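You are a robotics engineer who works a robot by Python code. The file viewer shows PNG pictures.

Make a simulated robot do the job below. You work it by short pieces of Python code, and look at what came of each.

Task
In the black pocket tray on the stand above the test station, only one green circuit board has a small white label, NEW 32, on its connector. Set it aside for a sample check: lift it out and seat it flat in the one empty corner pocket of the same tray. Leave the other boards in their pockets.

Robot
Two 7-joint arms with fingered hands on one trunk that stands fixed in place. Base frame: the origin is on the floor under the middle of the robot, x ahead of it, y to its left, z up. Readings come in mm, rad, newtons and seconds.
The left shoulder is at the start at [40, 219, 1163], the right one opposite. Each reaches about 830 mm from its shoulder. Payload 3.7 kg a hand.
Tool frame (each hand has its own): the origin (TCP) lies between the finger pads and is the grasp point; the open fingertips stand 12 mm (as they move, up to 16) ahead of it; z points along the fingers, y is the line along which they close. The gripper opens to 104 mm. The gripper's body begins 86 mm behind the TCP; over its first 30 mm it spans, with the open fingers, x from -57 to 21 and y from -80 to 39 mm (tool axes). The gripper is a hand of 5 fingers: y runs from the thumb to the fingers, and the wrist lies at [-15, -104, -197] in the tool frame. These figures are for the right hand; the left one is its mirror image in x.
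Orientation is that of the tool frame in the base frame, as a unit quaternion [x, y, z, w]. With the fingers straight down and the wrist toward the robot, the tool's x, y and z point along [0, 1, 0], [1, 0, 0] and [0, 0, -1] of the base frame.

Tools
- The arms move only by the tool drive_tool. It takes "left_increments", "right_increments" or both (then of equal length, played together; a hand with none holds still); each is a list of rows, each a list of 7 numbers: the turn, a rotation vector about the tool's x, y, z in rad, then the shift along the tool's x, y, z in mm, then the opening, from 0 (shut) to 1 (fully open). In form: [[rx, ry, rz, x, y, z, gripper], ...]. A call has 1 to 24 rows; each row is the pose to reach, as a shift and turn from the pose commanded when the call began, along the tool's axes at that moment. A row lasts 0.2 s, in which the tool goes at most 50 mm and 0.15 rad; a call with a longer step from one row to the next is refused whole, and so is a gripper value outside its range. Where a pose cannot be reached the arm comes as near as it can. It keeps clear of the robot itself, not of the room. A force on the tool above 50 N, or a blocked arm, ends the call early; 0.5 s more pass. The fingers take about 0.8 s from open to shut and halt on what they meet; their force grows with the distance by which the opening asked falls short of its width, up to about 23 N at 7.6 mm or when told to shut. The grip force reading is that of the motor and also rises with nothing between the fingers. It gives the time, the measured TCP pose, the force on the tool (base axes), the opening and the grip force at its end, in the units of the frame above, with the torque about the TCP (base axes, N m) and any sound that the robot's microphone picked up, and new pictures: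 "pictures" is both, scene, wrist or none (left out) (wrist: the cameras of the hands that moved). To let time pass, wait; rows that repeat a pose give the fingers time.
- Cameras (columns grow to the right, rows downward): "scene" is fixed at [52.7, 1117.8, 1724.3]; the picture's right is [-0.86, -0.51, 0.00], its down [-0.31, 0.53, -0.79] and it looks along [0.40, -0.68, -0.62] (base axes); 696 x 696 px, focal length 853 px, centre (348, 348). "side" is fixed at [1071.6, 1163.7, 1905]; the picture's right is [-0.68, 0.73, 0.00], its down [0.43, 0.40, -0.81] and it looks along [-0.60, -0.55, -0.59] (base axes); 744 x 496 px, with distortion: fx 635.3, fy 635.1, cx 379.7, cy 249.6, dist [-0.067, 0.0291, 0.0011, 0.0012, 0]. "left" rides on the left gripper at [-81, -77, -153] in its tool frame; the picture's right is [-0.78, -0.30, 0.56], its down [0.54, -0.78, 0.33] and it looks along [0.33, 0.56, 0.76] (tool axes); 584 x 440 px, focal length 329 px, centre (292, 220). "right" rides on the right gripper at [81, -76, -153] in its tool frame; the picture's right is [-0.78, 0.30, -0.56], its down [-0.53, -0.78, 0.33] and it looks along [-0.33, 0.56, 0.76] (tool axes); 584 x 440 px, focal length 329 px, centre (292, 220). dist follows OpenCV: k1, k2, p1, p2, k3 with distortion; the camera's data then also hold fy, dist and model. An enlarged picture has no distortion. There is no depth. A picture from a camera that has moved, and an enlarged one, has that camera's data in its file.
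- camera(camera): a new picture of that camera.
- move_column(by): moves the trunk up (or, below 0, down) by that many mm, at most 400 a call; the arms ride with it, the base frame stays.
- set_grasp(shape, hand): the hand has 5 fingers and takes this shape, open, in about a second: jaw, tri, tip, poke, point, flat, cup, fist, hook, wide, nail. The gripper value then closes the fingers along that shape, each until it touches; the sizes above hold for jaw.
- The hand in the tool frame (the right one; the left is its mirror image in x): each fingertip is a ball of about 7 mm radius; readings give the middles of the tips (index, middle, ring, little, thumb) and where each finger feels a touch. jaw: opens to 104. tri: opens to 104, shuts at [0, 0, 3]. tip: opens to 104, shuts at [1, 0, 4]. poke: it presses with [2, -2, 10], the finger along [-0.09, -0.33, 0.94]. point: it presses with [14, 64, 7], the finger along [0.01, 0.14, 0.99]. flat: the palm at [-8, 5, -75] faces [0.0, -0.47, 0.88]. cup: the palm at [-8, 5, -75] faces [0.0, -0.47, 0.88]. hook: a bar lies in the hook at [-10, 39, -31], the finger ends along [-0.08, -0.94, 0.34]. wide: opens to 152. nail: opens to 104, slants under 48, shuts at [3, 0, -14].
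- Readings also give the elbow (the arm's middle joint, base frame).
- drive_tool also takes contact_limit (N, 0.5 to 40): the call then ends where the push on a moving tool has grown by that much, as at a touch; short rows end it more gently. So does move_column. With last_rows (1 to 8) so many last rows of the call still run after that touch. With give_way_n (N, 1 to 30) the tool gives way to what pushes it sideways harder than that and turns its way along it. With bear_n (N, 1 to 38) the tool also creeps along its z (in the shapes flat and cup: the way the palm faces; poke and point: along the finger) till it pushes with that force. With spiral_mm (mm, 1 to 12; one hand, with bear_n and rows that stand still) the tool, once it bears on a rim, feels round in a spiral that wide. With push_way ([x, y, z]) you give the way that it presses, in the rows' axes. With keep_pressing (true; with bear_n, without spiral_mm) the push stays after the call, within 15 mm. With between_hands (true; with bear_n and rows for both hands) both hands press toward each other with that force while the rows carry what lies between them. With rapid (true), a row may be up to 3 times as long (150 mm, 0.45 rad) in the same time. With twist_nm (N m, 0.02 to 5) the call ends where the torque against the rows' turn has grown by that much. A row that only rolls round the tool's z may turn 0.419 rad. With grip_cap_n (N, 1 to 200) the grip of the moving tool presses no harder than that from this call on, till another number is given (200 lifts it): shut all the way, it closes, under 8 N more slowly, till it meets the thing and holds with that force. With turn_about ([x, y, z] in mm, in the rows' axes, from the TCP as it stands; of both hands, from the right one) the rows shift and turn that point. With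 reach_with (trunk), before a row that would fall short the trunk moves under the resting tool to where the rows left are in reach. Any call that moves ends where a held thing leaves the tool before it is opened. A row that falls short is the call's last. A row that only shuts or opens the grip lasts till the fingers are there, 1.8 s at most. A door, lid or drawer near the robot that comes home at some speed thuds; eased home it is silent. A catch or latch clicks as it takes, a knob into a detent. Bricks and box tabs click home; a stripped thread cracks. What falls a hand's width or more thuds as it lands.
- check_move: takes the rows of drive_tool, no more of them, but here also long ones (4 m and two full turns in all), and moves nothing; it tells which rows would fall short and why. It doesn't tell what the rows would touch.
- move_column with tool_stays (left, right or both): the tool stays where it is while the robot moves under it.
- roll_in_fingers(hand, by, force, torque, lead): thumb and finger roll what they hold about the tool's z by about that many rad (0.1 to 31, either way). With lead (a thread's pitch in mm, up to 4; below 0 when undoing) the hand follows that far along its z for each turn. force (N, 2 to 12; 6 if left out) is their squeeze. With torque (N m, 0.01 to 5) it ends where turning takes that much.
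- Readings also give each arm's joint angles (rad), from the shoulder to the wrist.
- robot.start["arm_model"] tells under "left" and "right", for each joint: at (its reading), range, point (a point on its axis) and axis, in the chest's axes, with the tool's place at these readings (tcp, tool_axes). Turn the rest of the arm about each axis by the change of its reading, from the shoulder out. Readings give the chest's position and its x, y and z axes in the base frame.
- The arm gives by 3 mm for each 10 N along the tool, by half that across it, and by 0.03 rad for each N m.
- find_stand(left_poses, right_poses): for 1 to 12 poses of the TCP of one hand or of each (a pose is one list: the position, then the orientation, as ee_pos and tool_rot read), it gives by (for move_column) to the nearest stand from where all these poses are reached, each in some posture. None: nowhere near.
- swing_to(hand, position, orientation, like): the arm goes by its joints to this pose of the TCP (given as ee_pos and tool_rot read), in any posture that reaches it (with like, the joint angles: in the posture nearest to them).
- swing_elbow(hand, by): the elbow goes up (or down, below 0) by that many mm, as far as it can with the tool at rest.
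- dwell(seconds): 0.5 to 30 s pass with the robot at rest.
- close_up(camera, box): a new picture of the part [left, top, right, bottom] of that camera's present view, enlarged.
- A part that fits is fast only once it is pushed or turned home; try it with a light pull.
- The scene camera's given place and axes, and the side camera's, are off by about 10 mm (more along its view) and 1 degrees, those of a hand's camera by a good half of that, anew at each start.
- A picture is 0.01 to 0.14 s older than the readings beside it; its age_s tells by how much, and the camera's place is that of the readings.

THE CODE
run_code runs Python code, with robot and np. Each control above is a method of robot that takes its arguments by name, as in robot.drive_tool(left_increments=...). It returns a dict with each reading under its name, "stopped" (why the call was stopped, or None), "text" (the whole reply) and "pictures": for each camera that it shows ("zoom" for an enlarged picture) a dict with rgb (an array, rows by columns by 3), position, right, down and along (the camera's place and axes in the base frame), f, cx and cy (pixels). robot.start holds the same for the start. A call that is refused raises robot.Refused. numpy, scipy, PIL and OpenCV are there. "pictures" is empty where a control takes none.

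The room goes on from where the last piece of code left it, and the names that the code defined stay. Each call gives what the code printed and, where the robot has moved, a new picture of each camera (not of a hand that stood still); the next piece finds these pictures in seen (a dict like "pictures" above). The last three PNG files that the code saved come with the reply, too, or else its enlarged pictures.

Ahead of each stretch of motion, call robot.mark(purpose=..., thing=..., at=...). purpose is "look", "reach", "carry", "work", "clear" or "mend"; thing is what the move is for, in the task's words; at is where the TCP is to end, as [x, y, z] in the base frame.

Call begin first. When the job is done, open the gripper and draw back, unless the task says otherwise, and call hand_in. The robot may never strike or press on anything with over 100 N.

Request:
begin()

```text
The code runs in /workdir/runs/start0.
time: 0.0
left_ee_pos: [197.2, 302.1, 1286.3]
left_tool_rot: [0.707, 0.707, -0.001, 0.0]
left_force: [0.3, -0.7, -0.4]
left_torque: [0.01, -0.01, -0.05]
left_opening: 103.3
left_gripper_force: 0.1
left_shape: jaw
left_fingertips: [[-6.2, 58.8, 2.7], [10.7, 59.2, 4.2], [28.2, 59.8, 0.3], [42.5, 57.5, -18.9], [-0.2, -59.3, 2.3]]
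left_joint angles: [0.674, 2.063, 0.548, 2.1, 2.295, -1.751, 0.731]
left_elbow: [-44.4, 495.4, 1295.5]
right_ee_pos: [292.0, 32.6, 1286.9]
right_tool_rot: [0.707, 0.707, 0.0, 0.0]
right_force: [0.0, 0.6, 0.6]
right_torque: [0.0, 0.0, -0.01]
right_opening: 103.6
right_gripper_force: 0.1
right_shape: jaw
right_fingertips: [[5.6, 58.3, 3.3], [-11.3, 58.9, 4.4], [-28.0, 58.8, 0.6], [-43.4, 57.2, -18.7], [-0.1, -59.4, 1.8]]
right_joint angles: [2.37, 0.183, -1.183, 1.747, 1.806, -1.944, 1.637]
right_elbow: [254.6, -258.4, 1391.6]
trunk travel left (down, up): [-400.0, 71.0]
chest position: [0.2, 3.4, 1163.1]
chest axes: [[1.0, -0.0002, 0.0001], [0.0002, 1.0, -0.0017], [-0.0001, 0.0017, 1.0]]
at 0 s; pictures: scene, right, left, side
```

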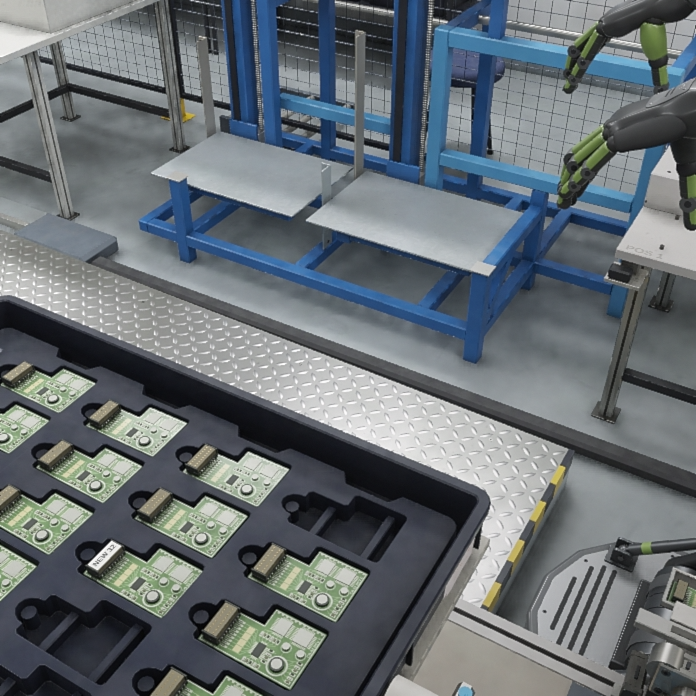

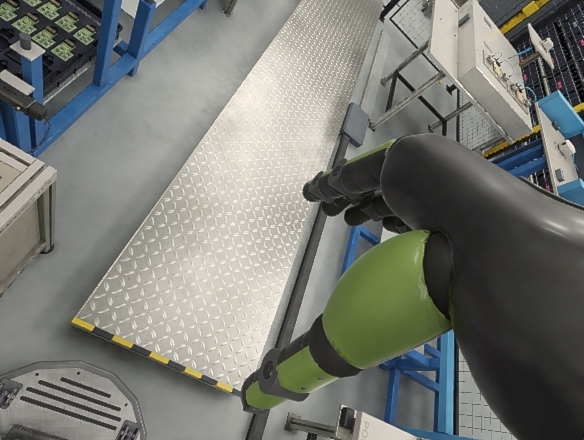

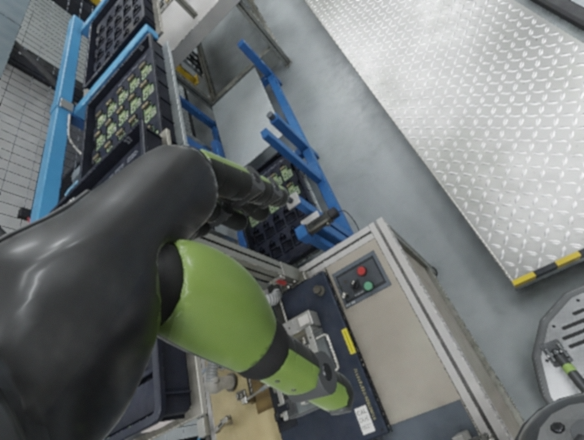

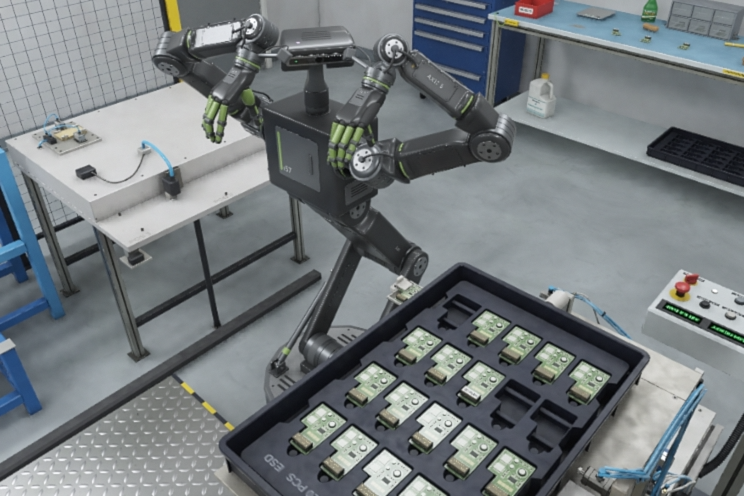

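```python
import numpy as np, json
from PIL import Image
print(robot.start.keys())
for k,v in robot.start['pictures'].items():
    print(k,{a:(b if a!='rgb' else b.shape) for a,b in v.items()})
print(robot.start['arm_model'])
z1=robot.close_up(camera='scene',box=[40,500,240,700-4])
z2=robot.close_up(camera='scene',box=[250,440,450,640])
z3=robot.close_up(camera='side',box=[370,250,660,496])
print(z1['text'])
print({a:(b if a!='rgb' else b.shape) for a,b in z1['pictures']['zoom'].items()})
```

```text
dict_keys(['stopped', 'text', 'time', 'left_ee_pos', 'left_tool_rot', 'left_force', 'left_torque', 'left_opening', 'left_gripper_force', 'left_shape', 'left_fingertips', 'left_joint angles', 'left_elbow', 'right_ee_pos', 'right_tool_rot', 'right_force', 'right_torque', 'right_opening', 'right_gripper_force', 'right_shape', 'right_fingertips', 'right_joint angles', 'right_elbow', 'trunk travel left (down, up)', 'chest position', 'chest axes', 'pictures', 'arm_model'])
scene {'position': array([  52.7, 1117.8, 1724.3]), 'right': array([-0.8624, -0.5063,  0.    ]), 'down': array([-0.3131,  0.5334, -0.7858]), 'along': array([ 0.3978, -0.6776, -0.6185]), 'f': 853.2, 'cx': 348.0, 'cy': 348.0, 'age_s': 0.046, 'rgb': (696, 696, 3)}
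right {'position': array([ 216.2,  113.1, 1439.5]), 'right': array([ 0.295 , -0.7759,  0.5575]), 'down': array([-0.7768, -0.5345, -0.3329]), 'along': array([ 0.5563, -0.3349, -0.7605]), 'f': 328.8, 'cx': 292.0, 'cy': 220.0, 'age_s': 0.028, 'rgb': (440, 584, 3)}
left {'position': array([ 121. ,  220.7, 1437.5]), 'right': array([-0.2949, -0.7769, -0.5562]), 'down': array([-0.7777,  0.5334, -0.3326]), 'along': array([ 0.5551,  0.3344, -0.7615]), 'f': 328.8, 'cx': 292.0, 'cy': 220.0, 'age_s': 0.036, 'rgb': (440, 584, 3)}
side {'position': array([1071.6, 1163.7, 1905. ]), 'right': array([-0.6788,  0.7343,  0.    ]), 'down': array([ 0.4299,  0.3974, -0.8107]), 'along': array([-0.5953, -0.5503, -0.5855]), 'f': 635.3, 'cx': 379.7, 'cy': 249.6, 'fy': 635.1, 'dist': array([-0.067 ,  0.0291,  0.0011,  0.0012,  0.    ]), 'model': 'radial', 'age_s': 0.02, 'rgb': (496, 744, 3)}
{'left': {'at': [0.67405, 2.06315, 0.54803, 2.09963, 2.29424, -1.75074, 0.73094], 'range': [[-1.15192, 2.96706], [-0.40143, 2.56563], [-2.56563, 2.56563], [0.03491, 2.51327], [-2.86234, 2.86234], [-2.00713, 2.00713], [-3.00197, 3.00197]], 'point': [[40.1, 148.7, 0.8], [40.1, 217.2, 0.9], [12.0, 301.0, 36.2], [-45.9, 491.6, 136.4], [-2.4, 442.6, 206.3], [92.6, 311.6, 322.3], [125.7, 311.7, 278.3]], 'axis': [[0.0, -1.0, -0.0017], [0.7814, -0.001, 0.6241], [0.295, -0.8806, -0.3708], [0.8765, 0.4039, -0.262], [-0.4773, 0.6581, -0.5823], [-0.5332, -0.7436, -0.4034], [-0.6018, -0.0018, 0.7986]], 'slides': [False, False, False, False, False, False, False], 'tcp': [197.1, 297.0, 125.0], 'tool_axes': [[0.0, 1.0, 0.0022], [1.0, 0.0, 0.0], [0.0, 0.0022, -1.0]]}, 'right': {'at': [2.36963, 0.18378, -1.18386, 1.74655, 1.80554, -1.94482, 1.63764], 'range': [[-1.15192, 2.96706], [-0.40143, 2.56563], [-2.56563, 2.56563], [0.03491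, 2.51327], [-2.86234, 2.86234], [-2.00713, 2.00713], [-3.00197, 3.00197]], 'point': [[40.1, -152.6, 0.3], [40.1, -221.1, 0.2], [105.4, -238.6, 67.2], [254.6, -261.2, 231.3], [242.3, -174.7, 270.6], [188.5, 10.0, 321.7], [221.6, 10.2, 277.8]], 'axis': [[0.0, -1.0, -0.0017], [0.7165, 0.0012, -0.6976], [0.6858, -0.184, 0.7042], [-0.7117, -0.372, 0.5959], [-0.2699, 0.928, 0.2569], [0.7964, 0.0652, 0.6013], [0.6024, 0.0025, -0.7982]], 'slides': [False, False, False, False, False, False, False], 'tcp': [293.1, 25.6, 124.6], 'tool_axes': [[-0.0002, 1.0, 0.003], [1.0, 0.0002, 0.0008], [0.0008, 0.003, -1.0]]}}
3.48 times; it has an f, cx and cy of its own
{'position': array([  52.7, 1117.8, 1724.3]), 'right': array([-0.8624, -0.5063,  0.    ]), 'down': array([-0.3131,  0.5334, -0.7858]), 'along': array([ 0.3978, -0.6776, -0.6185]), 'f': 2969.2, 'cx': 1071.8, 'cy': -515.0, 'age_s': 0.046, 'rgb': (696, 696, 3)}
at 0 s; pictures: 002_zoom.png, 003_zoom.png, 004_zoom.png
```

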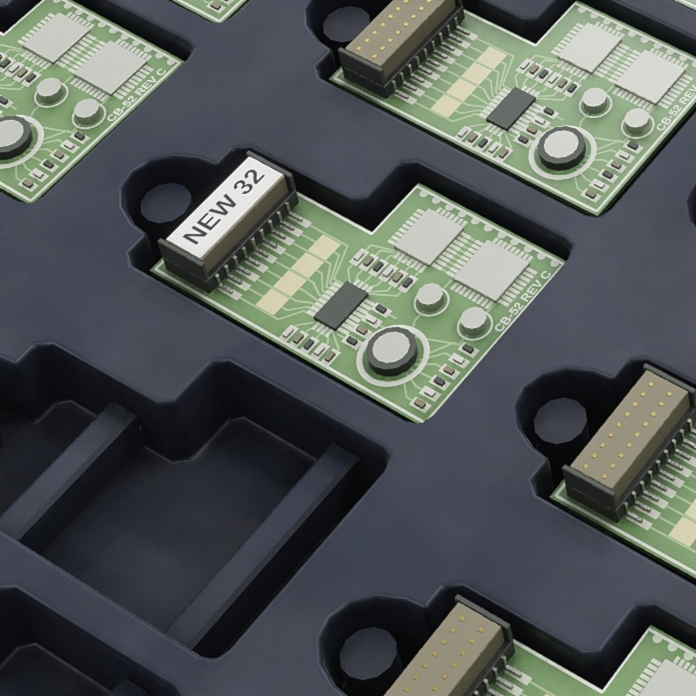

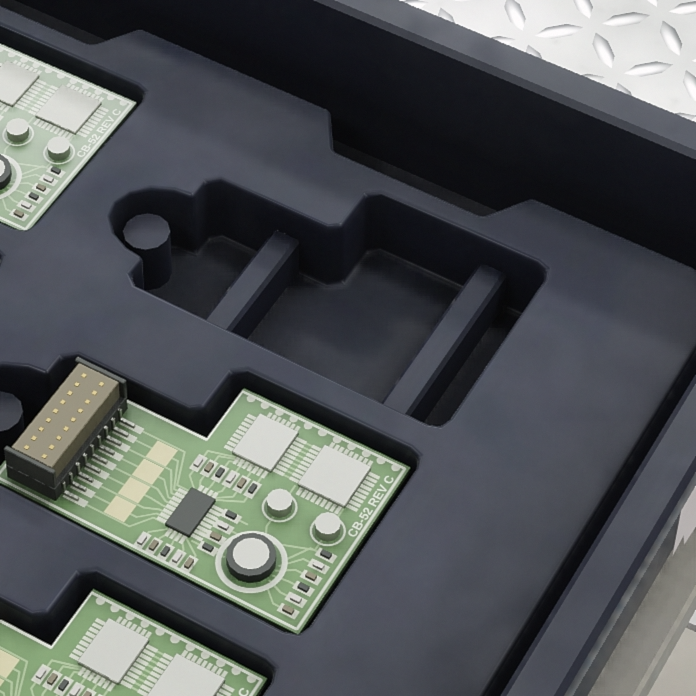

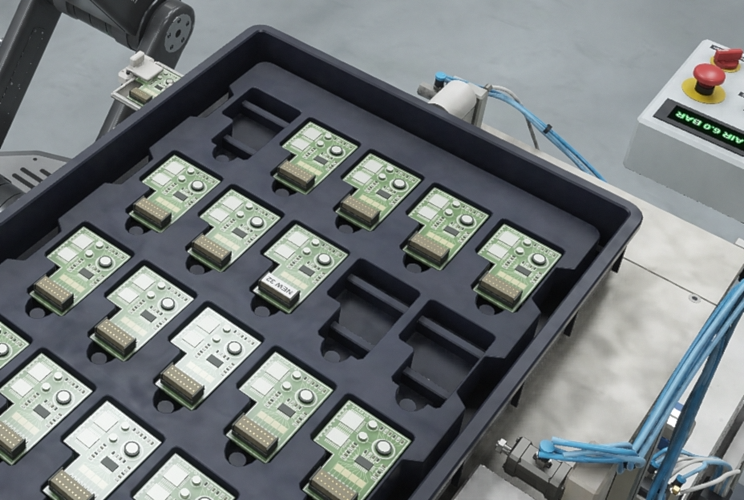

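```python
import cv2, pickle
Z={}
def zoom(name,cam,box):
    r=robot.close_up(camera=cam,box=box)
    Z[name]=r['pictures']['zoom']
    Image.fromarray(Z[name]['rgb']).save(name+'.png')
    print(name,{a:(b if a!='rgb' else b.shape) for a,b in Z[name].items()})
    return Z[name]
zoom('sc_b','scene',[70,510,210,650])
zoom('si_b','side',[430,345,554,427.7])
zoom('si_p','side',[400,272,524,354.7])
```

```text
sc_b {'position': array([  52.7, 1117.8, 1724.3]), 'right': array([-0.8624, -0.5063,  0.    ]), 'down': array([-0.3131,  0.5334, -0.7858]), 'along': array([ 0.3978, -0.6776, -0.6185]), 'f': 4241.7, 'cx': 1382.1, 'cy': -805.4, 'age_s': 0.046, 'rgb': (696, 696, 3)}
si_b {'position': array([1071.6, 1163.7, 1905. ]), 'right': array([-0.6788,  0.7343,  0.    ]), 'down': array([ 0.4299,  0.3974, -0.8107]), 'along': array([-0.5953, -0.5503, -0.5855]), 'f': 3772.7, 'cx': -299.2, 'cy': -566.8, 'age_s': 0.02, 'rgb': (500, 744, 3)}
si_p {'position': array([1071.6, 1163.7, 1905. ]), 'right': array([-0.6788,  0.7343,  0.    ]), 'down': array([ 0.4299,  0.3974, -0.8107]), 'along': array([-0.5953, -0.5503, -0.5855]), 'f': 3793.3, 'cx': -121.2, 'cy': -131.9, 'age_s': 0.02, 'rgb': (500, 744, 3)}
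at 0 s; pictures: sc_b.png, si_b.png, si_p.png
```

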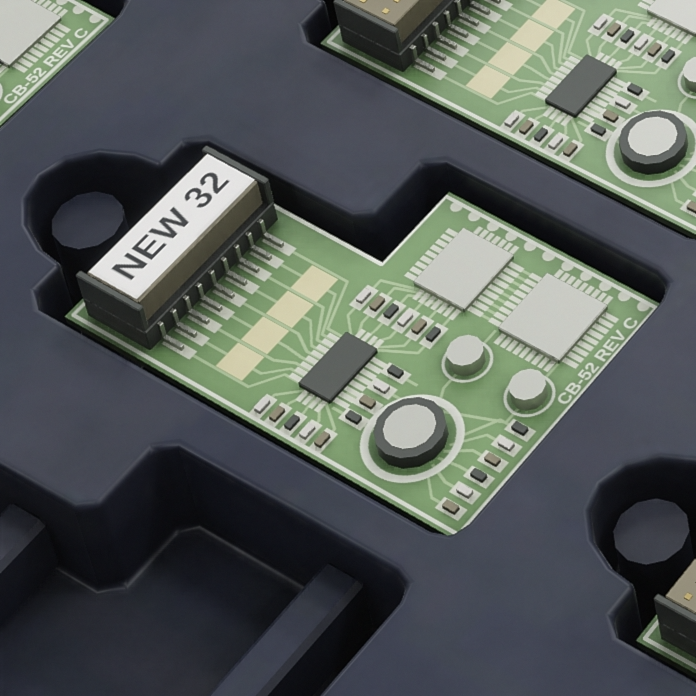

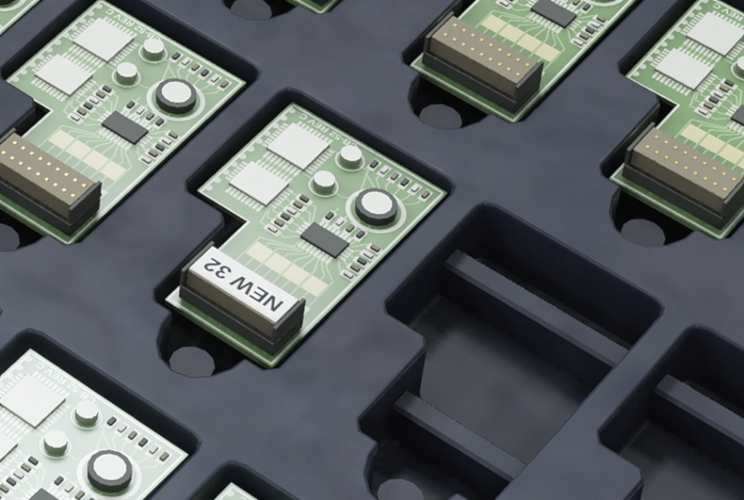

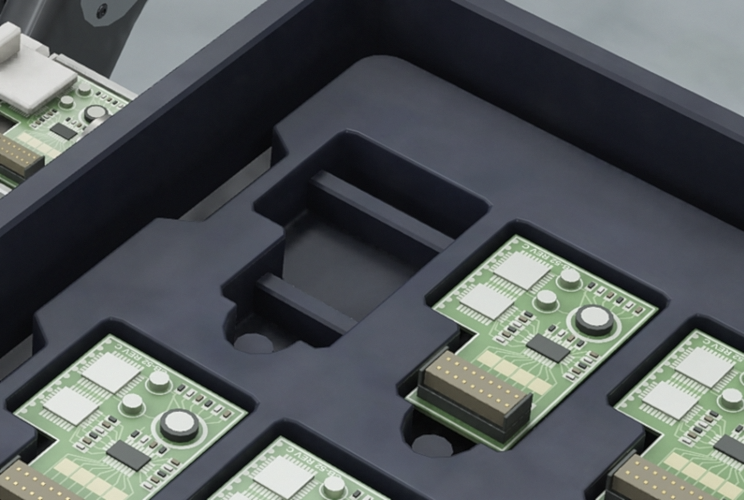

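```python
def ray(c,uv):
    d=c['along']+c['right']*(uv[0]-c['cx'])/c['f']+c['down']*(uv[1]-c['cy'])/c['f']
    return np.array(c['position'],float),d/np.linalg.norm(d)
def tri(*obs):
    A=np.zeros((3,3));b=np.zeros(3)
    for c,uv in obs:
        p,d=ray(c,uv);M=np.eye(3)-np.outer(d,d);A+=M;b+=M@p
    X=np.linalg.solve(A,b)
    res=[np.linalg.norm(np.cross(X-ray(c,uv)[0],ray(c,uv)[1])) for c,uv in obs]
    return X,res
def proj(c,X):
    v=np.array(X)-c['position'];z=v@c['along']
    return np.array([c['cx']+c['f']*(v@c['right'])/z,c['cy']+c['f']*(v@c['down'])/z])
def onz(c,uv,z):
    p,d=ray(c,uv);return p+d*(z-p[2])/d[2]
np.set_printoptions(precision=1,suppress=True)
pts={'A':((452,537),(447,192)),'B':((657,303),(294,102)),'C':((449,193),(198,190)),'D':((383,263),(246,221)),'F':((66,316),(273,367)),
'cap':((410,427),(377,203)),'c1':((465,352),(324,180)),'c2':((528,386),(351,154)),
'l1':((209,152),(188,268)),'l2':((256,177),(212,245)),'l3':((137,299),(298,298)),'l4':((88,274),(274,324)),'post':((88,220),(192,361))}
for k,(a,b) in pts.items():
    X,r=tri((Z['sc_b'],a),(Z['si_b'],b));print(k,X,np.array(r))
zoom('sc_p','scene',[275,460,415,600])
zoom('sc_h','scene',[536,0,696,240])
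zoom('si_h','side',[180,40,420,200])
```

```text
A [ 396.7  829.8 1115.9] [8.1 8.1]
B [ 396.8  776.5 1115.4] [6.6 6.6]
C [ 443.3  776.9 1116.3] [6.5 6.5]
D [ 443.4  794.  1116.1] [7.1 7.1]
F [ 481.9  831.2 1118.5] [7.6 7.6]
cap [ 415.4  818.5 1118.5] [7.6 7.6]
c1 [ 417.7  802.  1117.8] [7.2 7.2]
c2 [ 404.1  801.7 1117.3] [7.3 7.3]
l1 [ 477.7  798.2 1129. ] [6.7 6.7]
l2 [ 466.8  798.1 1129. ] [6.7 6.7]
l3 [ 466.5  827.2 1129.2] [7.7 7.7]
l4 [ 477.8  827.5 1128.7] [7.6 7.6]
post [ 494.1  813.7 1117.4] [7.4 7.4]
sc_p {'position': array([  52.7, 1117.8, 1724.3]), 'right': array([-0.9, -0.5,  0. ]), 'down': array([-0.3,  0.5, -0.8]), 'along': array([ 0.4, -0.7, -0.6]), 'f': 4241.7, 'cx': 362.9, 'cy': -556.8, 'age_s': 0.046, 'rgb': (696, 696, 3)}
sc_h {'position': array([  52.7, 1117.8, 1724.3]), 'right': array([-0.9, -0.5,  0. ]), 'down': array([-0.3,  0.5, -0.8]), 'along': array([ 0.4, -0.7, -0.6]), 'f': 2474.3, 'cx': -313.2, 'cy': 1009.2, 'age_s': 0.046, 'rgb': (696, 696, 3)}
si_h {'position': array([1071.6, 1163.7, 1905. ]), 'right': array([-0.7,  0.7,  0. ]), 'down': array([ 0.4,  0.4, -0.8]), 'along': array([-0.6, -0.6, -0.6]), 'f': 1941.8, 'cx': 619.9, 'cy': 651.4, 'age_s': 0.02, 'rgb': (500, 744, 3)}
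at 0 s; pictures: sc_p.png, sc_h.png, si_h.png
```

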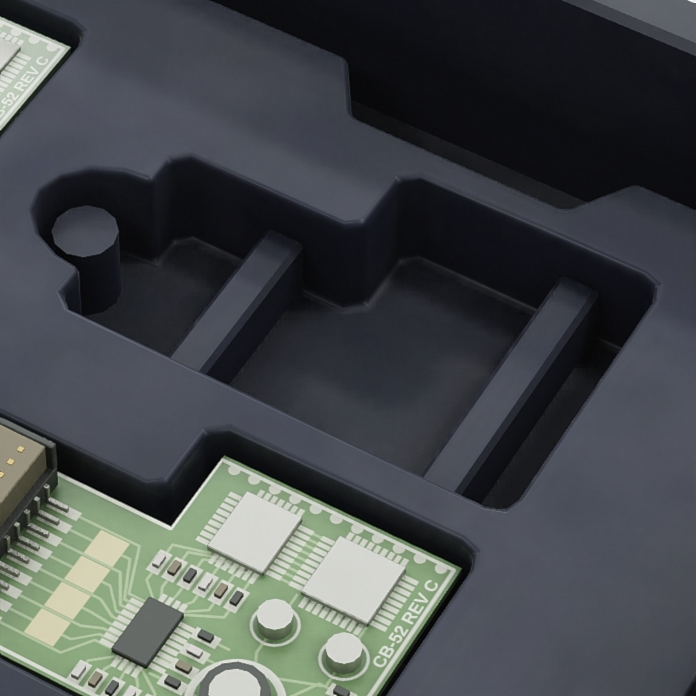

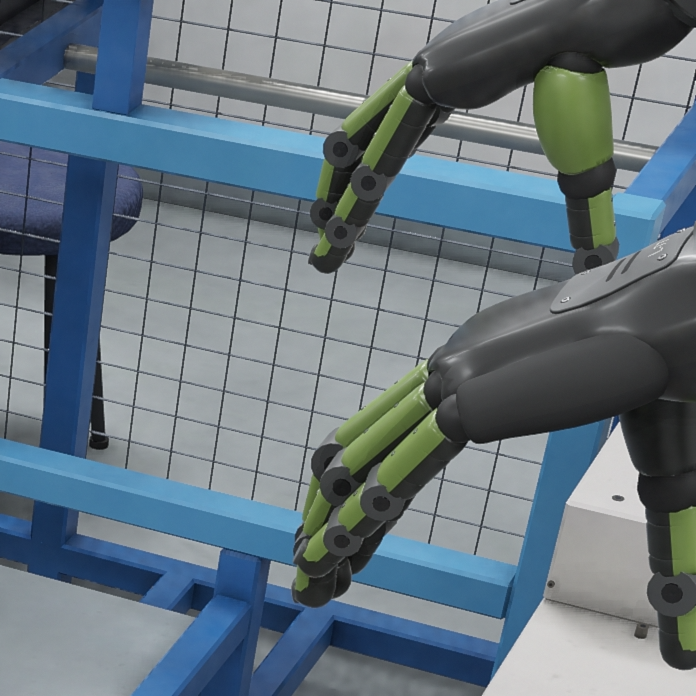

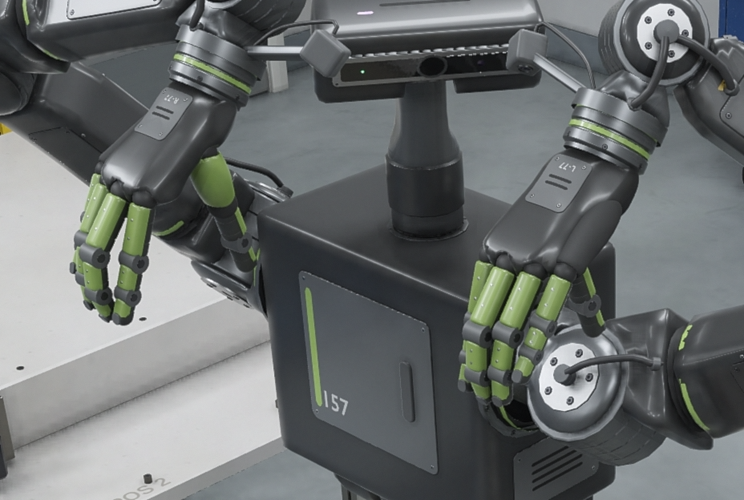

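```python
from scipy.spatial.transform import Rotation as Rot
np.set_printoptions(precision=2,suppress=True)
S0=robot.start
def tips(r,h):
    R=Rot.from_quat(r[h+'_tool_rot']).as_matrix()
    return np.array(r[h+'_ee_pos'])+np.array(r[h+'_fingertips'])@R.T
def draw(name,P,rad=7,out=None):
    c=Z[name];im=c['rgb'].copy()
    for X in P:
        uv=proj(c,X);d=(np.array(X)-c['position'])@c['along']
        cv2.circle(im,(int(uv[0]*16),int(uv[1]*16)),int(16*rad*c['f']/d),(255,0,0),1,cv2.LINE_AA,4)
    Image.fromarray(im).save(out or name+'_o.png')
P=np.vstack([tips(S0,'left'),tips(S0,'right')]);print(P)
draw('sc_h',P);draw('si_h',P)
def Rtilt(th,yaw=0):
    th=np.radians(th)
    x=np.array([0,np.cos(th),np.sin(th)]);y=np.array([1.,0,0]);z=np.cross(x,y)
    return Rot.from_euler('z',yaw,degrees=True).as_matrix()@np.column_stack([x,y,z])
def rowto(p,R,r0p,r0R,g):
    return list(Rot.from_matrix(r0R.T@R).as_rotvec())+list(r0R.T@(np.array(p)-r0p))+[g]
p0=np.array(S0['left_ee_pos']);R0=Rot.from_quat(S0['left_tool_rot']).as_matrix()
for th in [0,20,30,35,40,45,50]:
    R=Rtilt(th);q=list(Rot.from_matrix(R).as_quat())
    f=robot.find_stand(left_poses=[[472,810,1126]+q,[472,810,1170]+q,[357,675,1126]+q])
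    c=robot.check_move(left_increments=[rowto([472,810,1170],R,p0,R0,0.3),rowto([472,810,1126],R,p0,R0,0.3)])
    print(th,f['text'],'|',c['text'])
```

```text
[[ 256.    295.9  1283.53]
 [ 256.39  312.79 1282.  ]
 [ 257.    330.3  1285.88]
 [ 254.73  344.63 1305.06]
 [ 137.9   301.9  1284.08]
 [ 350.3    38.2  1283.6 ]
 [ 350.9    21.3  1282.5 ]
 [ 350.8     4.6  1286.3 ]
 [ 349.2   -10.8  1305.6 ]
 [ 232.6    32.5  1285.1 ]]
0 by: None | left hand would fall short: row 1, 2 (row 1: the arm is stretched; short by 122.0 mm and 0.0 rad; no clear posture reaches the last pose from here; with reach_with the robot looks for a place from which the rows are in reach)
left fingertips at the last pose, as now bent (base frame): [[530.0, 803.0, 1125.0], [531.0, 820.0, 1124.0], [532.0, 837.0, 1128.0], [529.0, 852.0, 1147.0], [413.0, 809.0, 1126.0]]
20 by: None | left hand would fall short: row 1, 2 (row 1: the arm is stretched; short by 63.0 mm and 0.035 rad; no clear posture reaches the last pose from here; it does with the tool turned by [0.524, 0.0, 0.0] rad about the base axes; with reach_with the robot looks for a place from which the rows are in reach)
left fingertips at the last pose, as now bent (base frame): [[530.0, 805.0, 1123.0], [531.0, 821.0, 1128.0], [532.0, 836.0, 1137.0], [529.0, 843.0, 1160.0], [413.0, 810.0, 1126.0]]
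30 by: None | left hand would fall short: row 1, 2 (row 1: the arm is stretched; short by 25.0 mm and 0.017 rad; the last pose is in reach with the trunk moved by 50.0 mm; with reach_with the robot looks for a place from which the rows are in reach)
left fingertips at the last pose, as now bent (base frame): [[530.0, 806.0, 1122.0], [531.0, 821.0, 1130.0], [532.0, 834.0, 1142.0], [529.0, 837.0, 1166.0], [413.0, 810.0, 1126.0]]
35 by: None | left hand would fall short: row 1 (row 1: the arm is stretched; short by 5.0 mm and 0.0 rad; another posture of the arm reaches the last pose; with reach_with the robot looks for a place from which the rows are in reach)
left fingertips at the last pose, as now bent (base frame): [[530.0, 806.0, 1122.0], [531.0, 821.0, 1131.0], [532.0, 832.0, 1144.0], [529.0, 834.0, 1168.0], [413.0, 810.0, 1126.0]]
40 by: None | every row is in reach
left fingertips at the last pose, as now bent (base frame): [[530.0, 807.0, 1122.0], [531.0, 820.0, 1132.0], [532.0, 831.0, 1146.0], [529.0, 830.0, 1170.0], [413.0, 811.0, 1126.0]]
45 by: None | every row is in reach
left fingertips at the last pose, as now bent (base frame): [[530.0, 807.0, 1121.0], [531.0, 820.0, 1133.0], [532.0, 829.0, 1148.0], [529.0, 826.0, 1172.0], [413.0, 811.0, 1126.0]]
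50 by: 0.0 | every row is in reach
left fingertips at the last pose, as now bent (base frame): [[530.0, 808.0, 1121.0], [531.0, 819.0, 1134.0], [532.0, 827.0, 1149.0], [529.0, 822.0, 1173.0], [413.0, 811.0, 1126.0]]
at 0 s; pictures: scene, side, sc_h_o.png, si_h_o.png
```

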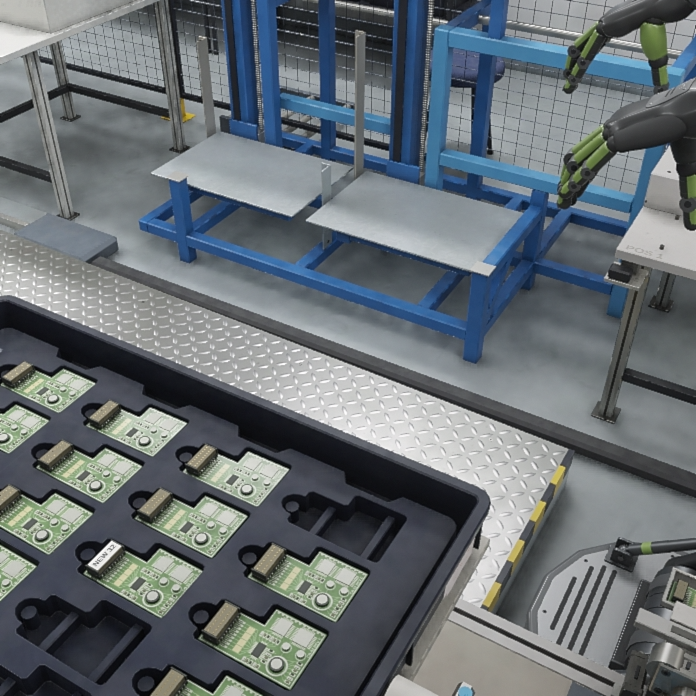

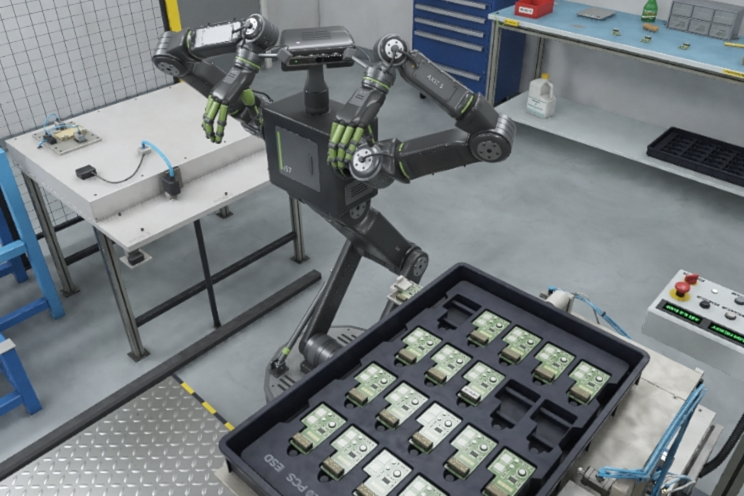

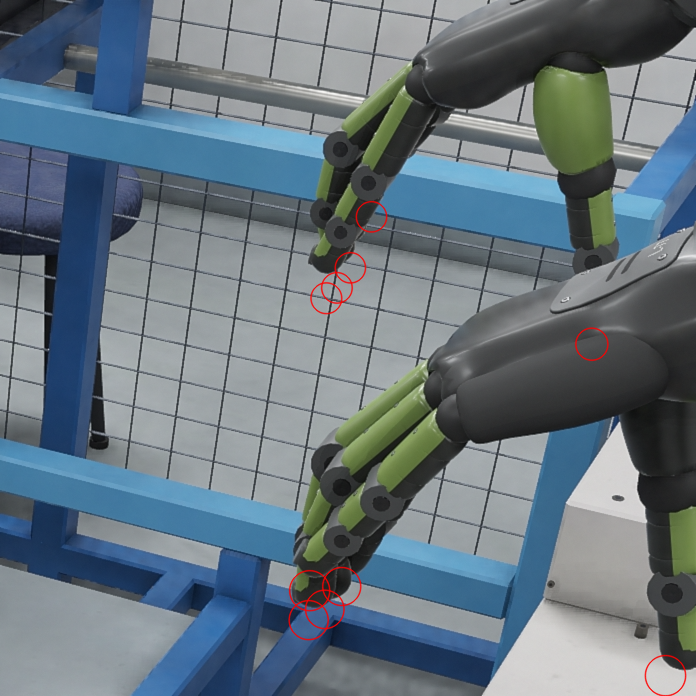

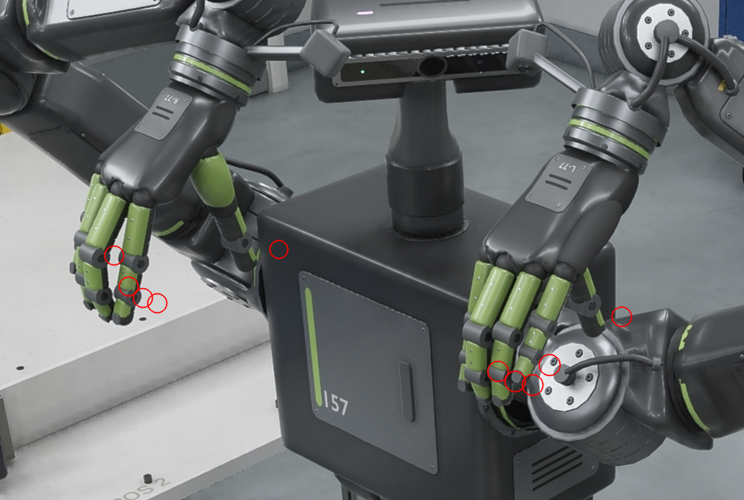

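```python
zoom('sc_hl','scene',[550,120,696,266])
zoom('sc_hr','scene',[550,10,680,140])
zoom('si_hl','side',[300,110,424,192.7])
```

```text
sc_hl {'position': array([  52.7, 1117.8, 1724.3]), 'right': array([-0.86, -0.51,  0.  ]), 'down': array([-0.31,  0.53, -0.79]), 'along': array([ 0.4 , -0.68, -0.62]), 'f': 4067.4, 'cx': -963.0, 'cy': 1086.9, 'age_s': 0.046, 'rgb': (696, 696, 3)}
sc_hr {'position': array([  52.7, 1117.8, 1724.3]), 'right': array([-0.86, -0.51,  0.  ]), 'down': array([-0.31,  0.53, -0.79]), 'along': array([ 0.4 , -0.68, -0.62]), 'f': 4567.9, 'cx': -1081.5, 'cy': 1809.6, 'age_s': 0.046, 'rgb': (696, 696, 3)}
si_hl {'position': array([1071.6, 1163.7, 1905. ]), 'right': array([-0.68,  0.73,  0.  ]), 'down': array([ 0.43,  0.4 , -0.81]), 'along': array([-0.6 , -0.55, -0.59]), 'f': 3795.9, 'cx': 478.6, 'cy': 839.5, 'age_s': 0.02, 'rgb': (500, 744, 3)}
at 0 s; pictures: sc_hl.png, sc_hr.png, si_hl.png
```

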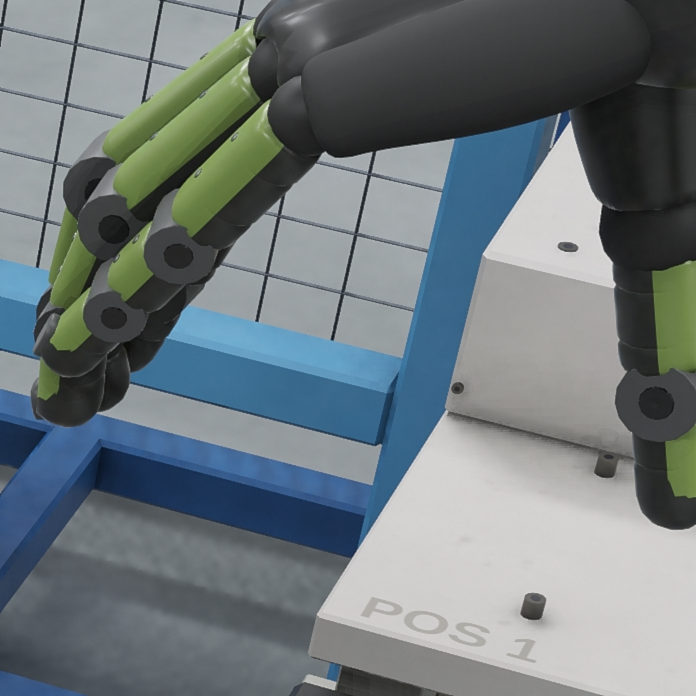

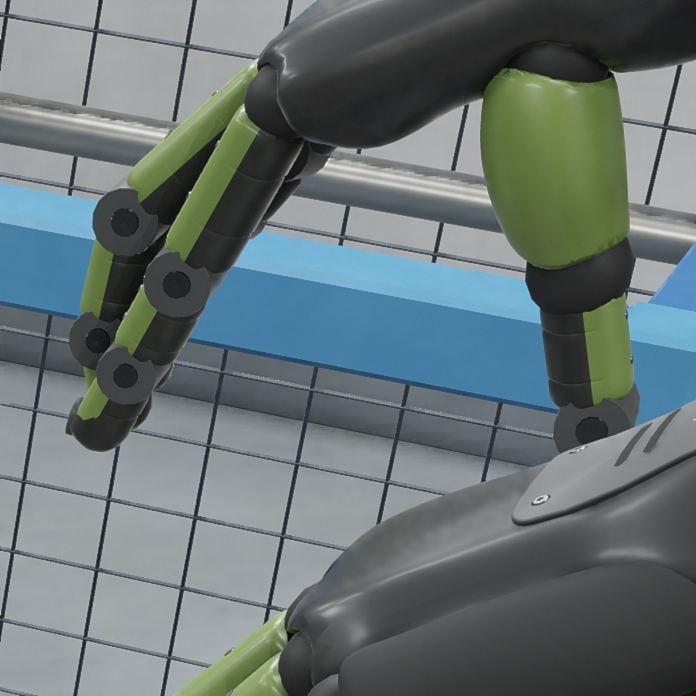

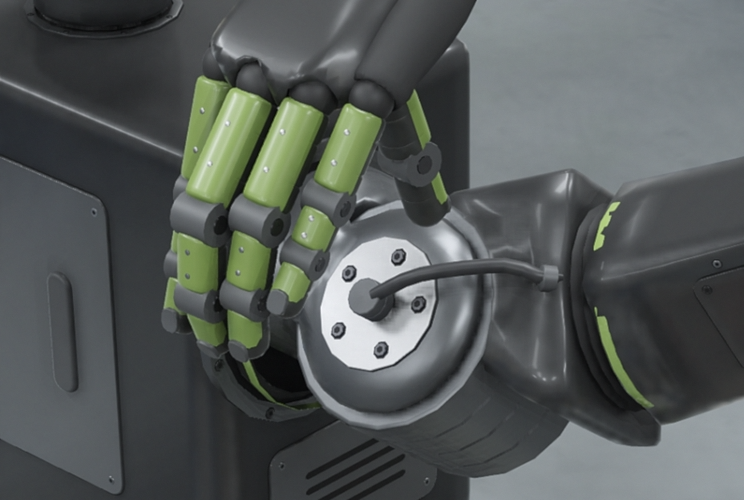

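```python
zoom('si_hr','side',[170,80,294,162.7])
zoom('sc_t','scene',[0,290,406,696])
zoom('si_t','side',[215,255,575,495])
```

```text
si_hr {'position': array([1071.6, 1163.7, 1905. ]), 'right': array([-0.68,  0.73,  0.  ]), 'down': array([ 0.43,  0.4 , -0.81]), 'along': array([-0.6 , -0.55, -0.59]), 'f': 3734.5, 'cx': 1249.4, 'cy': 1011.8, 'age_s': 0.02, 'rgb': (500, 744, 3)}
sc_t {'position': array([  52.7, 1117.8, 1724.3]), 'right': array([-0.86, -0.51,  0.  ]), 'down': array([-0.31,  0.53, -0.79]), 'along': array([ 0.4 , -0.68, -0.62]), 'f': 1462.6, 'cx': 596.6, 'cy': 99.4, 'age_s': 0.046, 'rgb': (696, 696, 3)}
si_t {'position': array([1071.6, 1163.7, 1905. ]), 'right': array([-0.68,  0.73,  0.  ]), 'down': array([ 0.43,  0.4 , -0.81]), 'along': array([-0.6 , -0.55, -0.59]), 'f': 1295.7, 'cx': 340.6, 'cy': -9.0, 'age_s': 0.02, 'rgb': (500, 744, 3)}
at 0 s; pictures: si_hr.png, sc_t.png, si_t.png
```

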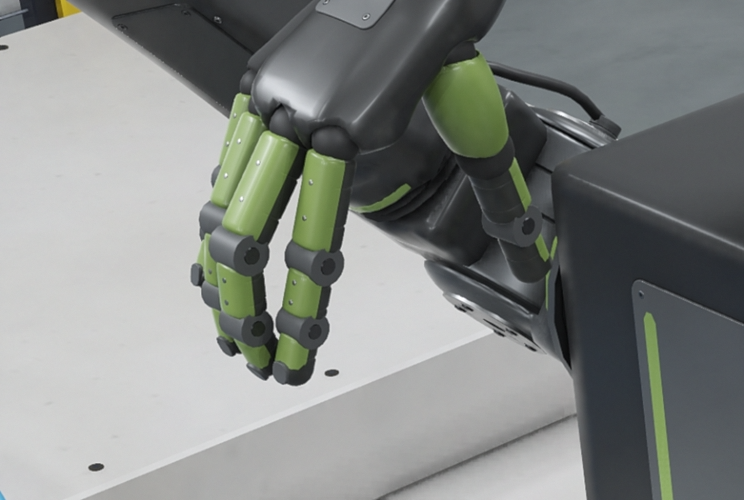

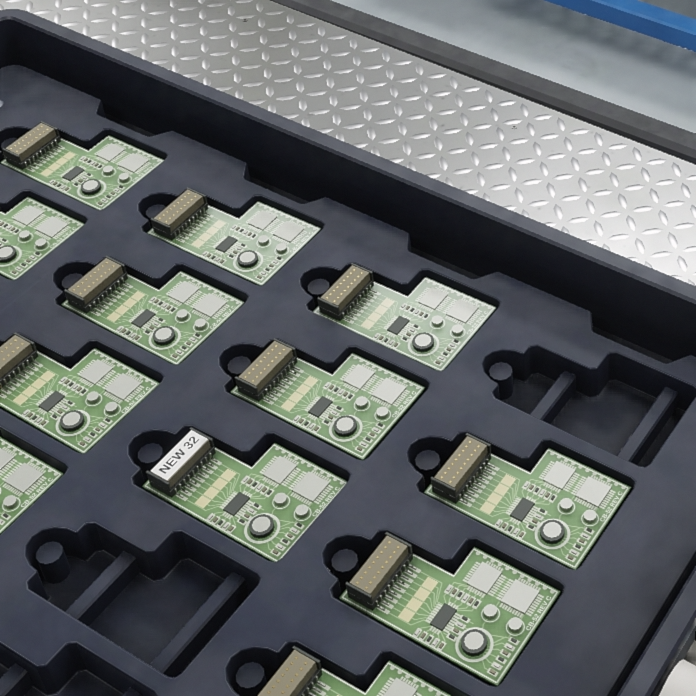

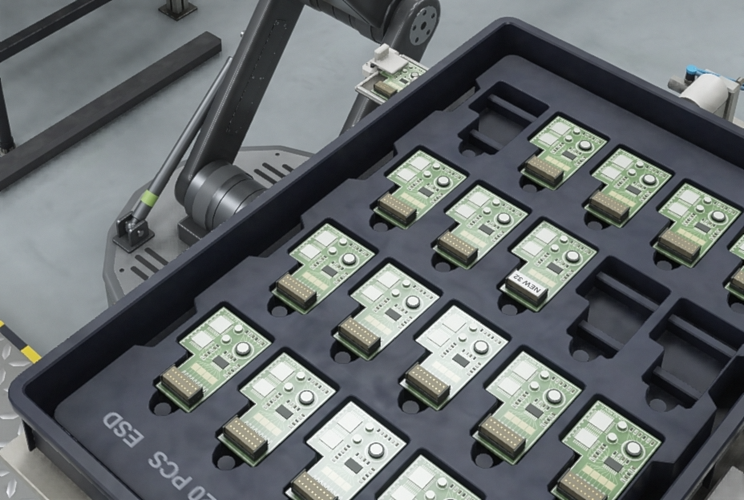

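```python
from scipy.optimize import least_squares
from scipy import ndimage as ndi
def nuv(c,uv): return np.array([(uv[0]-c['cx'])/c['f'],(uv[1]-c['cy'])/c['f']])
base={'scene':S0['pictures']['scene'],'side':S0['pictures']['side']}
def n2px(cam,n):
    c=base[cam];x,y=n
    if 'dist' in c:
        k1,k2,p1,p2,k3=c['dist'];r2=x*x+y*y;s=1+k1*r2+k2*r2*r2
        x,y=x*s+2*p1*x*y+p2*(r2+2*x*x),y*s+p1*(r2+2*y*y)+2*p2*x*y
    return np.array([c['cx']+c['f']*x,c['cy']+c['f']*y])
def zoom_at(cam,n,w=116):
    u,v=n2px(cam,n);H,W=base[cam]['rgb'].shape[:2];h=w*H/W
    l=min(max(u-w/2,0),W-w);t=min(max(v-h/2,0),H-h)
    return robot.close_up(camera=cam,box=[float(l),float(t),float(l+w),float(t+h)])['pictures']['zoom']
caps={'scene':{(0,1):(552,530),(0,2):(476,641),(1,0):(424,341),(1,1):(345,424),(1,2):(261,524),(2,0):(247,258),(2,1):(165,333),(2,2):(73,419),(3,0):(91,186)},
'side':{(0,1):(585,145),(0,2):(649,179),(0,3):(719,215),(1,0):(444,181),(1,1):(505,216),(1,2):(573,256),(2,0):(349,259),(2,1):(413,301),(2,2):(481,347),(2,3):(556,395),(2,4):(637,448),(3,0):(243,349),(3,1):(307,397),(3,2):(377,451)}}
CAP={};ZB={};tiles=[]
for cam,zn in (('scene','sc_t'),('side','si_t')):
    for k,uv in caps[cam].items():
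        n=nuv(Z[zn],uv);c=zoom_at(cam,n,116 if cam=='scene' else 124);ZB[cam,k]=c
        u,v=n*c['f']+[c['cx'],c['cy']];g=c['rgb'].astype(float).mean(2)
        u0,v0=int(u),int(v);th=0.72*np.median(g[v0-3:v0+4,u0-3:u0+4])
        lab,_=ndi.label(g>th);m=lab==lab[v0,u0];cy,cx=ndi.center_of_mass(m)
        CAP[cam,k]=nuv(c,(cx+.5,cy+.5));print(cam,k,m.sum(),round(cx-u,1),round(cy-v,1))
Image.fromarray(np.hstack([cv2.resize(ZB['scene',(1,0)]['rgb'],(500,500)),ZB['side',(1,0)]['rgb']])).save('t.png')
```

```text
scene (0, 1) 2644 0.7 -1.4
scene (0, 2) 3230 -7.3 -2.0
scene (1, 0) 1818 -3.8 -3.4
scene (1, 1) 2158 -0.3 -0.2
scene (1, 2) 2619 0.4 0.0
scene (2, 0) 1523 0.8 -3.7
scene (2, 1) 1802 -5.4 1.7
scene (2, 2) 2140 -5.6 -1.3
scene (3, 0) 1295 -2.1 -3.9
side (0, 1) 415 0.2 -2.9
side (0, 2) 444 1.2 -2.8
side (0, 3) 481 -1.2 -0.4
side (1, 0) 454 -2.3 -3.2
side (1, 1) 498 -3.2 3.1
side (1, 2) 549 -1.1 -2.5
side (2, 0) 560 -0.3 -3.6
side (2, 1) 616 -0.3 -1.1
side (2, 2) 680 -0.2 -3.2
side (2, 3) 739 -5.3 -0.0
side (2, 4) 831 -9.9 -0.8
side (3, 0) 677 -0.8 -4.4
side (3, 1) 761 -1.8 -2.2
side (3, 2) 857 -2.6 -5.6
at 0 s; pictures: t.png
```

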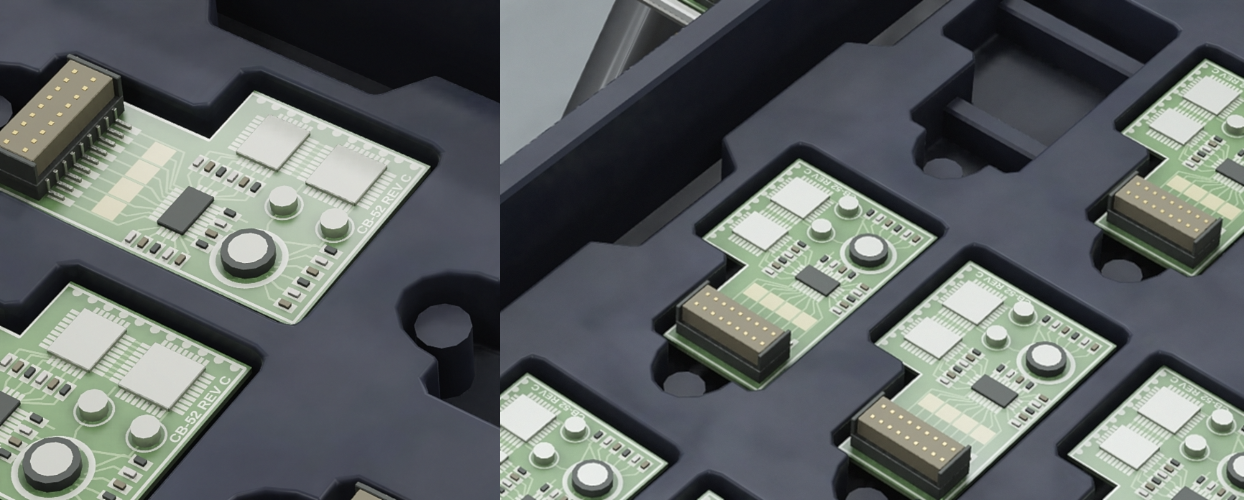

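```python
def Rc(c):
    M=np.column_stack([c['right'],c['down'],c['along']]);U,_,Vt=np.linalg.svd(M);return U@Vt
def campose(cam,d):
    return np.array(base[cam]['position'])+d[:3],Rot.from_rotvec(d[3:6]).as_matrix()@Rc(base[cam])
def pn(pose,X):
    v=pose[1].T@(np.array(X)-pose[0]);return v[:2]/v[2],v[2]
TL=tips(S0,'left');TR=tips(S0,'right')
known=[('scene',nuv(Z['sc_hl'],(674,492)),TL[4],1.0),('scene',nuv(Z['sc_hl'],(67,394)),TL[2],1.0),('scene',nuv(Z['sc_hl'],(98,380)),TL[1],1.5),('scene',nuv(Z['sc_hl'],(73,348)),TL[3],1.5),
('scene',nuv(Z['sc_hr'],(101,422)),TR[0],1.0),
('side',nuv(Z['si_hl'],(427,203)),TL[4],1.2),('side',nuv(Z['si_hl'],(248,340)),TL[2],1.2),('side',nuv(Z['si_hl'],(286,298)),TL[3],1.2),
('side',nuv(Z['si_hr'],(294,366)),TR[0],1.0),('side',nuv(Z['si_hr'],(531,263)),TR[4],1.2)]
keys=sorted({k for _,k in CAP})
free={k:[('scene',nuv(Z['sc_b'],a)),('side',nuv(Z['si_b'],b))] for k,(a,b) in pts.items() if k not in('cap','A')}
def fit(known,free,verbose=True):
    fk=list(free)
    def unpack(x):
        return {'scene':campose('scene',x[:6]),'side':campose('side',x[6:12])},x[12],x[13:13+2*len(keys)].reshape(-1,2),x[13+2*len(keys):].reshape(-1,3)
    def res(x):
        C,zc,XY,F=unpack(x);r=[]
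        for o in(0,6): r+=list(x[o:o+3]/10)+list(x[o+3:o+6]/0.014)
        for cam,n,X,s in known:
            m,d=pn(C[cam],X);r+=list((m-n)*d/s)
        for (cam,k),n in CAP.items():
            m,d=pn(C[cam],list(XY[keys.index(k)])+[zc]);r+=list((m-n)*d/0.15)
        for i,k in enumerate(fk):
            for cam,n in free[k]:
                m,d=pn(C[cam],F[i]);r+=list((m-n)*d/0.5)
        return np.array(r)
    x0=np.r_[np.zeros(12),1118,np.array([[300+115*i,683+68*j] for i,j in keys]).ravel(),np.tile([440,800,1118.],len(fk))]
    s=least_squares(res,x0,x_scale='jac')
    C,zc,XY,F=unpack(s.x);cov=np.linalg.inv(s.jac.T@s.jac);sd=np.sqrt(np.diag(cov))
    if verbose:
        print('cost',s.cost,'cams',s.x[:3],np.degrees(s.x[3:6]),s.x[6:9],np.degrees(s.x[9:12]))
        print('known res',s.fun[12:12+2*len(known)])
        print('zc',zc,sd[12]);
        for k,xy in zip(keys,XY):print(k,xy)
        for i,k in enumerate(fk):print(k,F[i],sd[13+2*len(keys)+3*i:][:3])
    return C,zc,dict(zip(keys,XY)),dict(zip(fk,F))
C,zc,XY,F=fit(known,free)
```

```text
cost 11.16690173847393 cams [ 12.54 -24.18 -20.51] [ 0.26  0.35 -0.3 ] [-3.61 -1.47 -4.29] [-0.26  0.28 -0.9 ]
known res [ 0.63 -0.51  0.03  0.21 -0.55 -0.42 -0.43 -0.54  0.09  0.54 -1.06  0.37
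  0.47 -0.32 -0.97  0.37  0.98  0.43  0.26 -0.3 ]
zc 1123.9273500205784 1.0558870380779735
(0, 1) [285.18 751.98]
(0, 2) [285.07 817.12]
(0, 3) [285.01 882.9 ]
(1, 0) [405.   686.53]
(1, 1) [406.19 751.39]
(1, 2) [403.8  817.56]
(2, 0) [525.76 685.49]
(2, 1) [526.01 751.85]
(2, 2) [525.92 817.3 ]
(2, 3) [526.08 882.9 ]
(2, 4) [525.94 948.53]
(3, 0) [645.52 685.87]
(3, 1) [645.69 750.97]
(3, 2) [645.47 816.69]
B [ 385.37  777.48 1121.91] [1.77 1.78 1.22]
C [ 430.4   776.57 1120.91] [1.86 1.77 1.22]
D [ 430.74  793.14 1120.59] [1.9  1.81 1.23]
F [ 468.58  828.2  1120.99] [2.08 1.9  1.25]
c1 [ 405.82  801.55 1123.17] [1.87 1.84 1.23]
c2 [ 392.66  801.64 1123.29] [1.84 1.84 1.23]
l1 [ 463.98  796.31 1131.77] [1.99 1.82 1.22]
l2 [ 453.32  796.52 1132.17] [1.97 1.82 1.21]
l3 [ 453.37  824.7  1132.09] [2.04 1.89 1.23]
l4 [ 464.34  824.67 1131.24] [2.06 1.89 1.23]
post [ 480.31  810.82 1119.65] [2.06 1.86 1.25]
at 0 s; pictures: none, as the robot has not moved
```

```python
def cal(c,cam):
    d=dict(c);p,R=C[cam];d['position']=p;d['right'],d['down'],d['along']=R.T;return d
def ortho(c,x0,x1,y0,y1,z,s=8,gain=1.0,grid=10):
    # picture: up = +x, left = +y
    xs=x1-(np.arange(int((x1-x0)*s))+.5)/s;ys=y1-(np.arange(int((y1-y0)*s))+.5)/s
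    Xg,Yg=np.meshgrid(xs,ys,indexing='ij');V=np.stack([Xg,Yg,np.full_like(Xg,z)],-1)-c['position']
    d=V@c['along'];u=c['cx']+c['f']*(V@c['right'])/d-.5;v=c['cy']+c['f']*(V@c['down'])/d-.5
    im=cv2.remap(c['rgb'],u.astype(np.float32),v.astype(np.float32),cv2.INTER_CUBIC)
    im=(255*(im/255.)**(1/gain)).astype(np.uint8)
    if grid:
        for x in np.arange(np.ceil(x0/grid)*grid,x1,grid):
            r=int((x1-x)*s);cv2.line(im,(0,r),(12,r),(255,0,0),1);cv2.putText(im,str(int(x)),(14,r+4),0,0.4,(255,255,0),1)
        for y in np.arange(np.ceil(y0/grid)*grid,y1,grid):
            q=int((y1-y)*s);cv2.line(im,(q,0),(q,12),(255,0,0),1);cv2.putText(im,str(int(y)),(q-12,24),0,0.4,(255,255,0),1)
    return im
a=cal(Z['sc_p'],'scene');b=cal(Z['si_p'],'side')
for k,(u,v) in {'post':((85,231),(254,343)),'rimB':((660,283),(346,129)),'rimC':((405,176),(252,205)),'rimD':((360,222),(284,231)),'rimA':((507,513),(493,208)),'rimE':((180,154),(221,294)),'rimF':((60,300),(325,350)),
 'rib1':((566,280),(324,172)),'rib2':((272,232),(268,275))}.items():
    X,r=tri((a,u),(b,v));print(k,X,np.array(r))
a=cal(Z['sc_t'],'scene');b=cal(Z['si_t'],'side')
print('far rim corner',tri((a,(8,9)),(b,(9,393))))
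Image.fromarray(np.hstack([ortho(cal(Z['sc_b'],'scene'),375,500,765,840,1125,6,1.6),ortho(cal(Z['si_b'],'side'),375,500,765,840,1125,6,1.6)])).save('o1.png')
Image.fromarray(np.hstack([ortho(cal(Z['sc_p'],'scene'),255,380,634,709,1125,6,1.8),ortho(cal(Z['si_p'],'side'),255,380,634,709,1125,6,1.8)])).save('o2.png')
zoom('si_s','side',[330,200,570,360]);
```

```text
post [ 360.2   680.34 1120.01] [0.42 0.42]
rimB [ 264.1   643.59 1124.94] [0.07 0.07]
rimC [ 314.81  644.55 1125.38] [0.28 0.28]
rimD [ 316.68  658.03 1124.4 ] [0.39 0.39]
rimA [ 263.97  700.1  1124.18] [0.4 0.4]
rimE [ 352.77  660.96 1124.41] [0.69 0.69]
rimF [ 352.66  700.25 1125.11] [0.38 0.38]
rib1 [ 280.61  647.36 1119.55] [0.22 0.22]
rib2 [ 331.52  663.61 1119.01] [0.12 0.12]
far rim corner (array([ 794.76,  605.53, 1147.87]), [np.float64(1.2253704852019331), np.float64(1.225370485202014)])
si_s {'position': array([1071.6, 1163.7, 1905. ]), 'right': array([-0.68,  0.73,  0.  ]), 'down': array([ 0.43,  0.4 , -0.81]), 'along': array([-0.6 , -0.55, -0.59]), 'f': 1958.3, 'cx': 153.6, 'cy': 155.8, 'age_s': 0.02, 'rgb': (500, 744, 3)}
at 0 s; pictures: o1.png, o2.png, si_s.png
```

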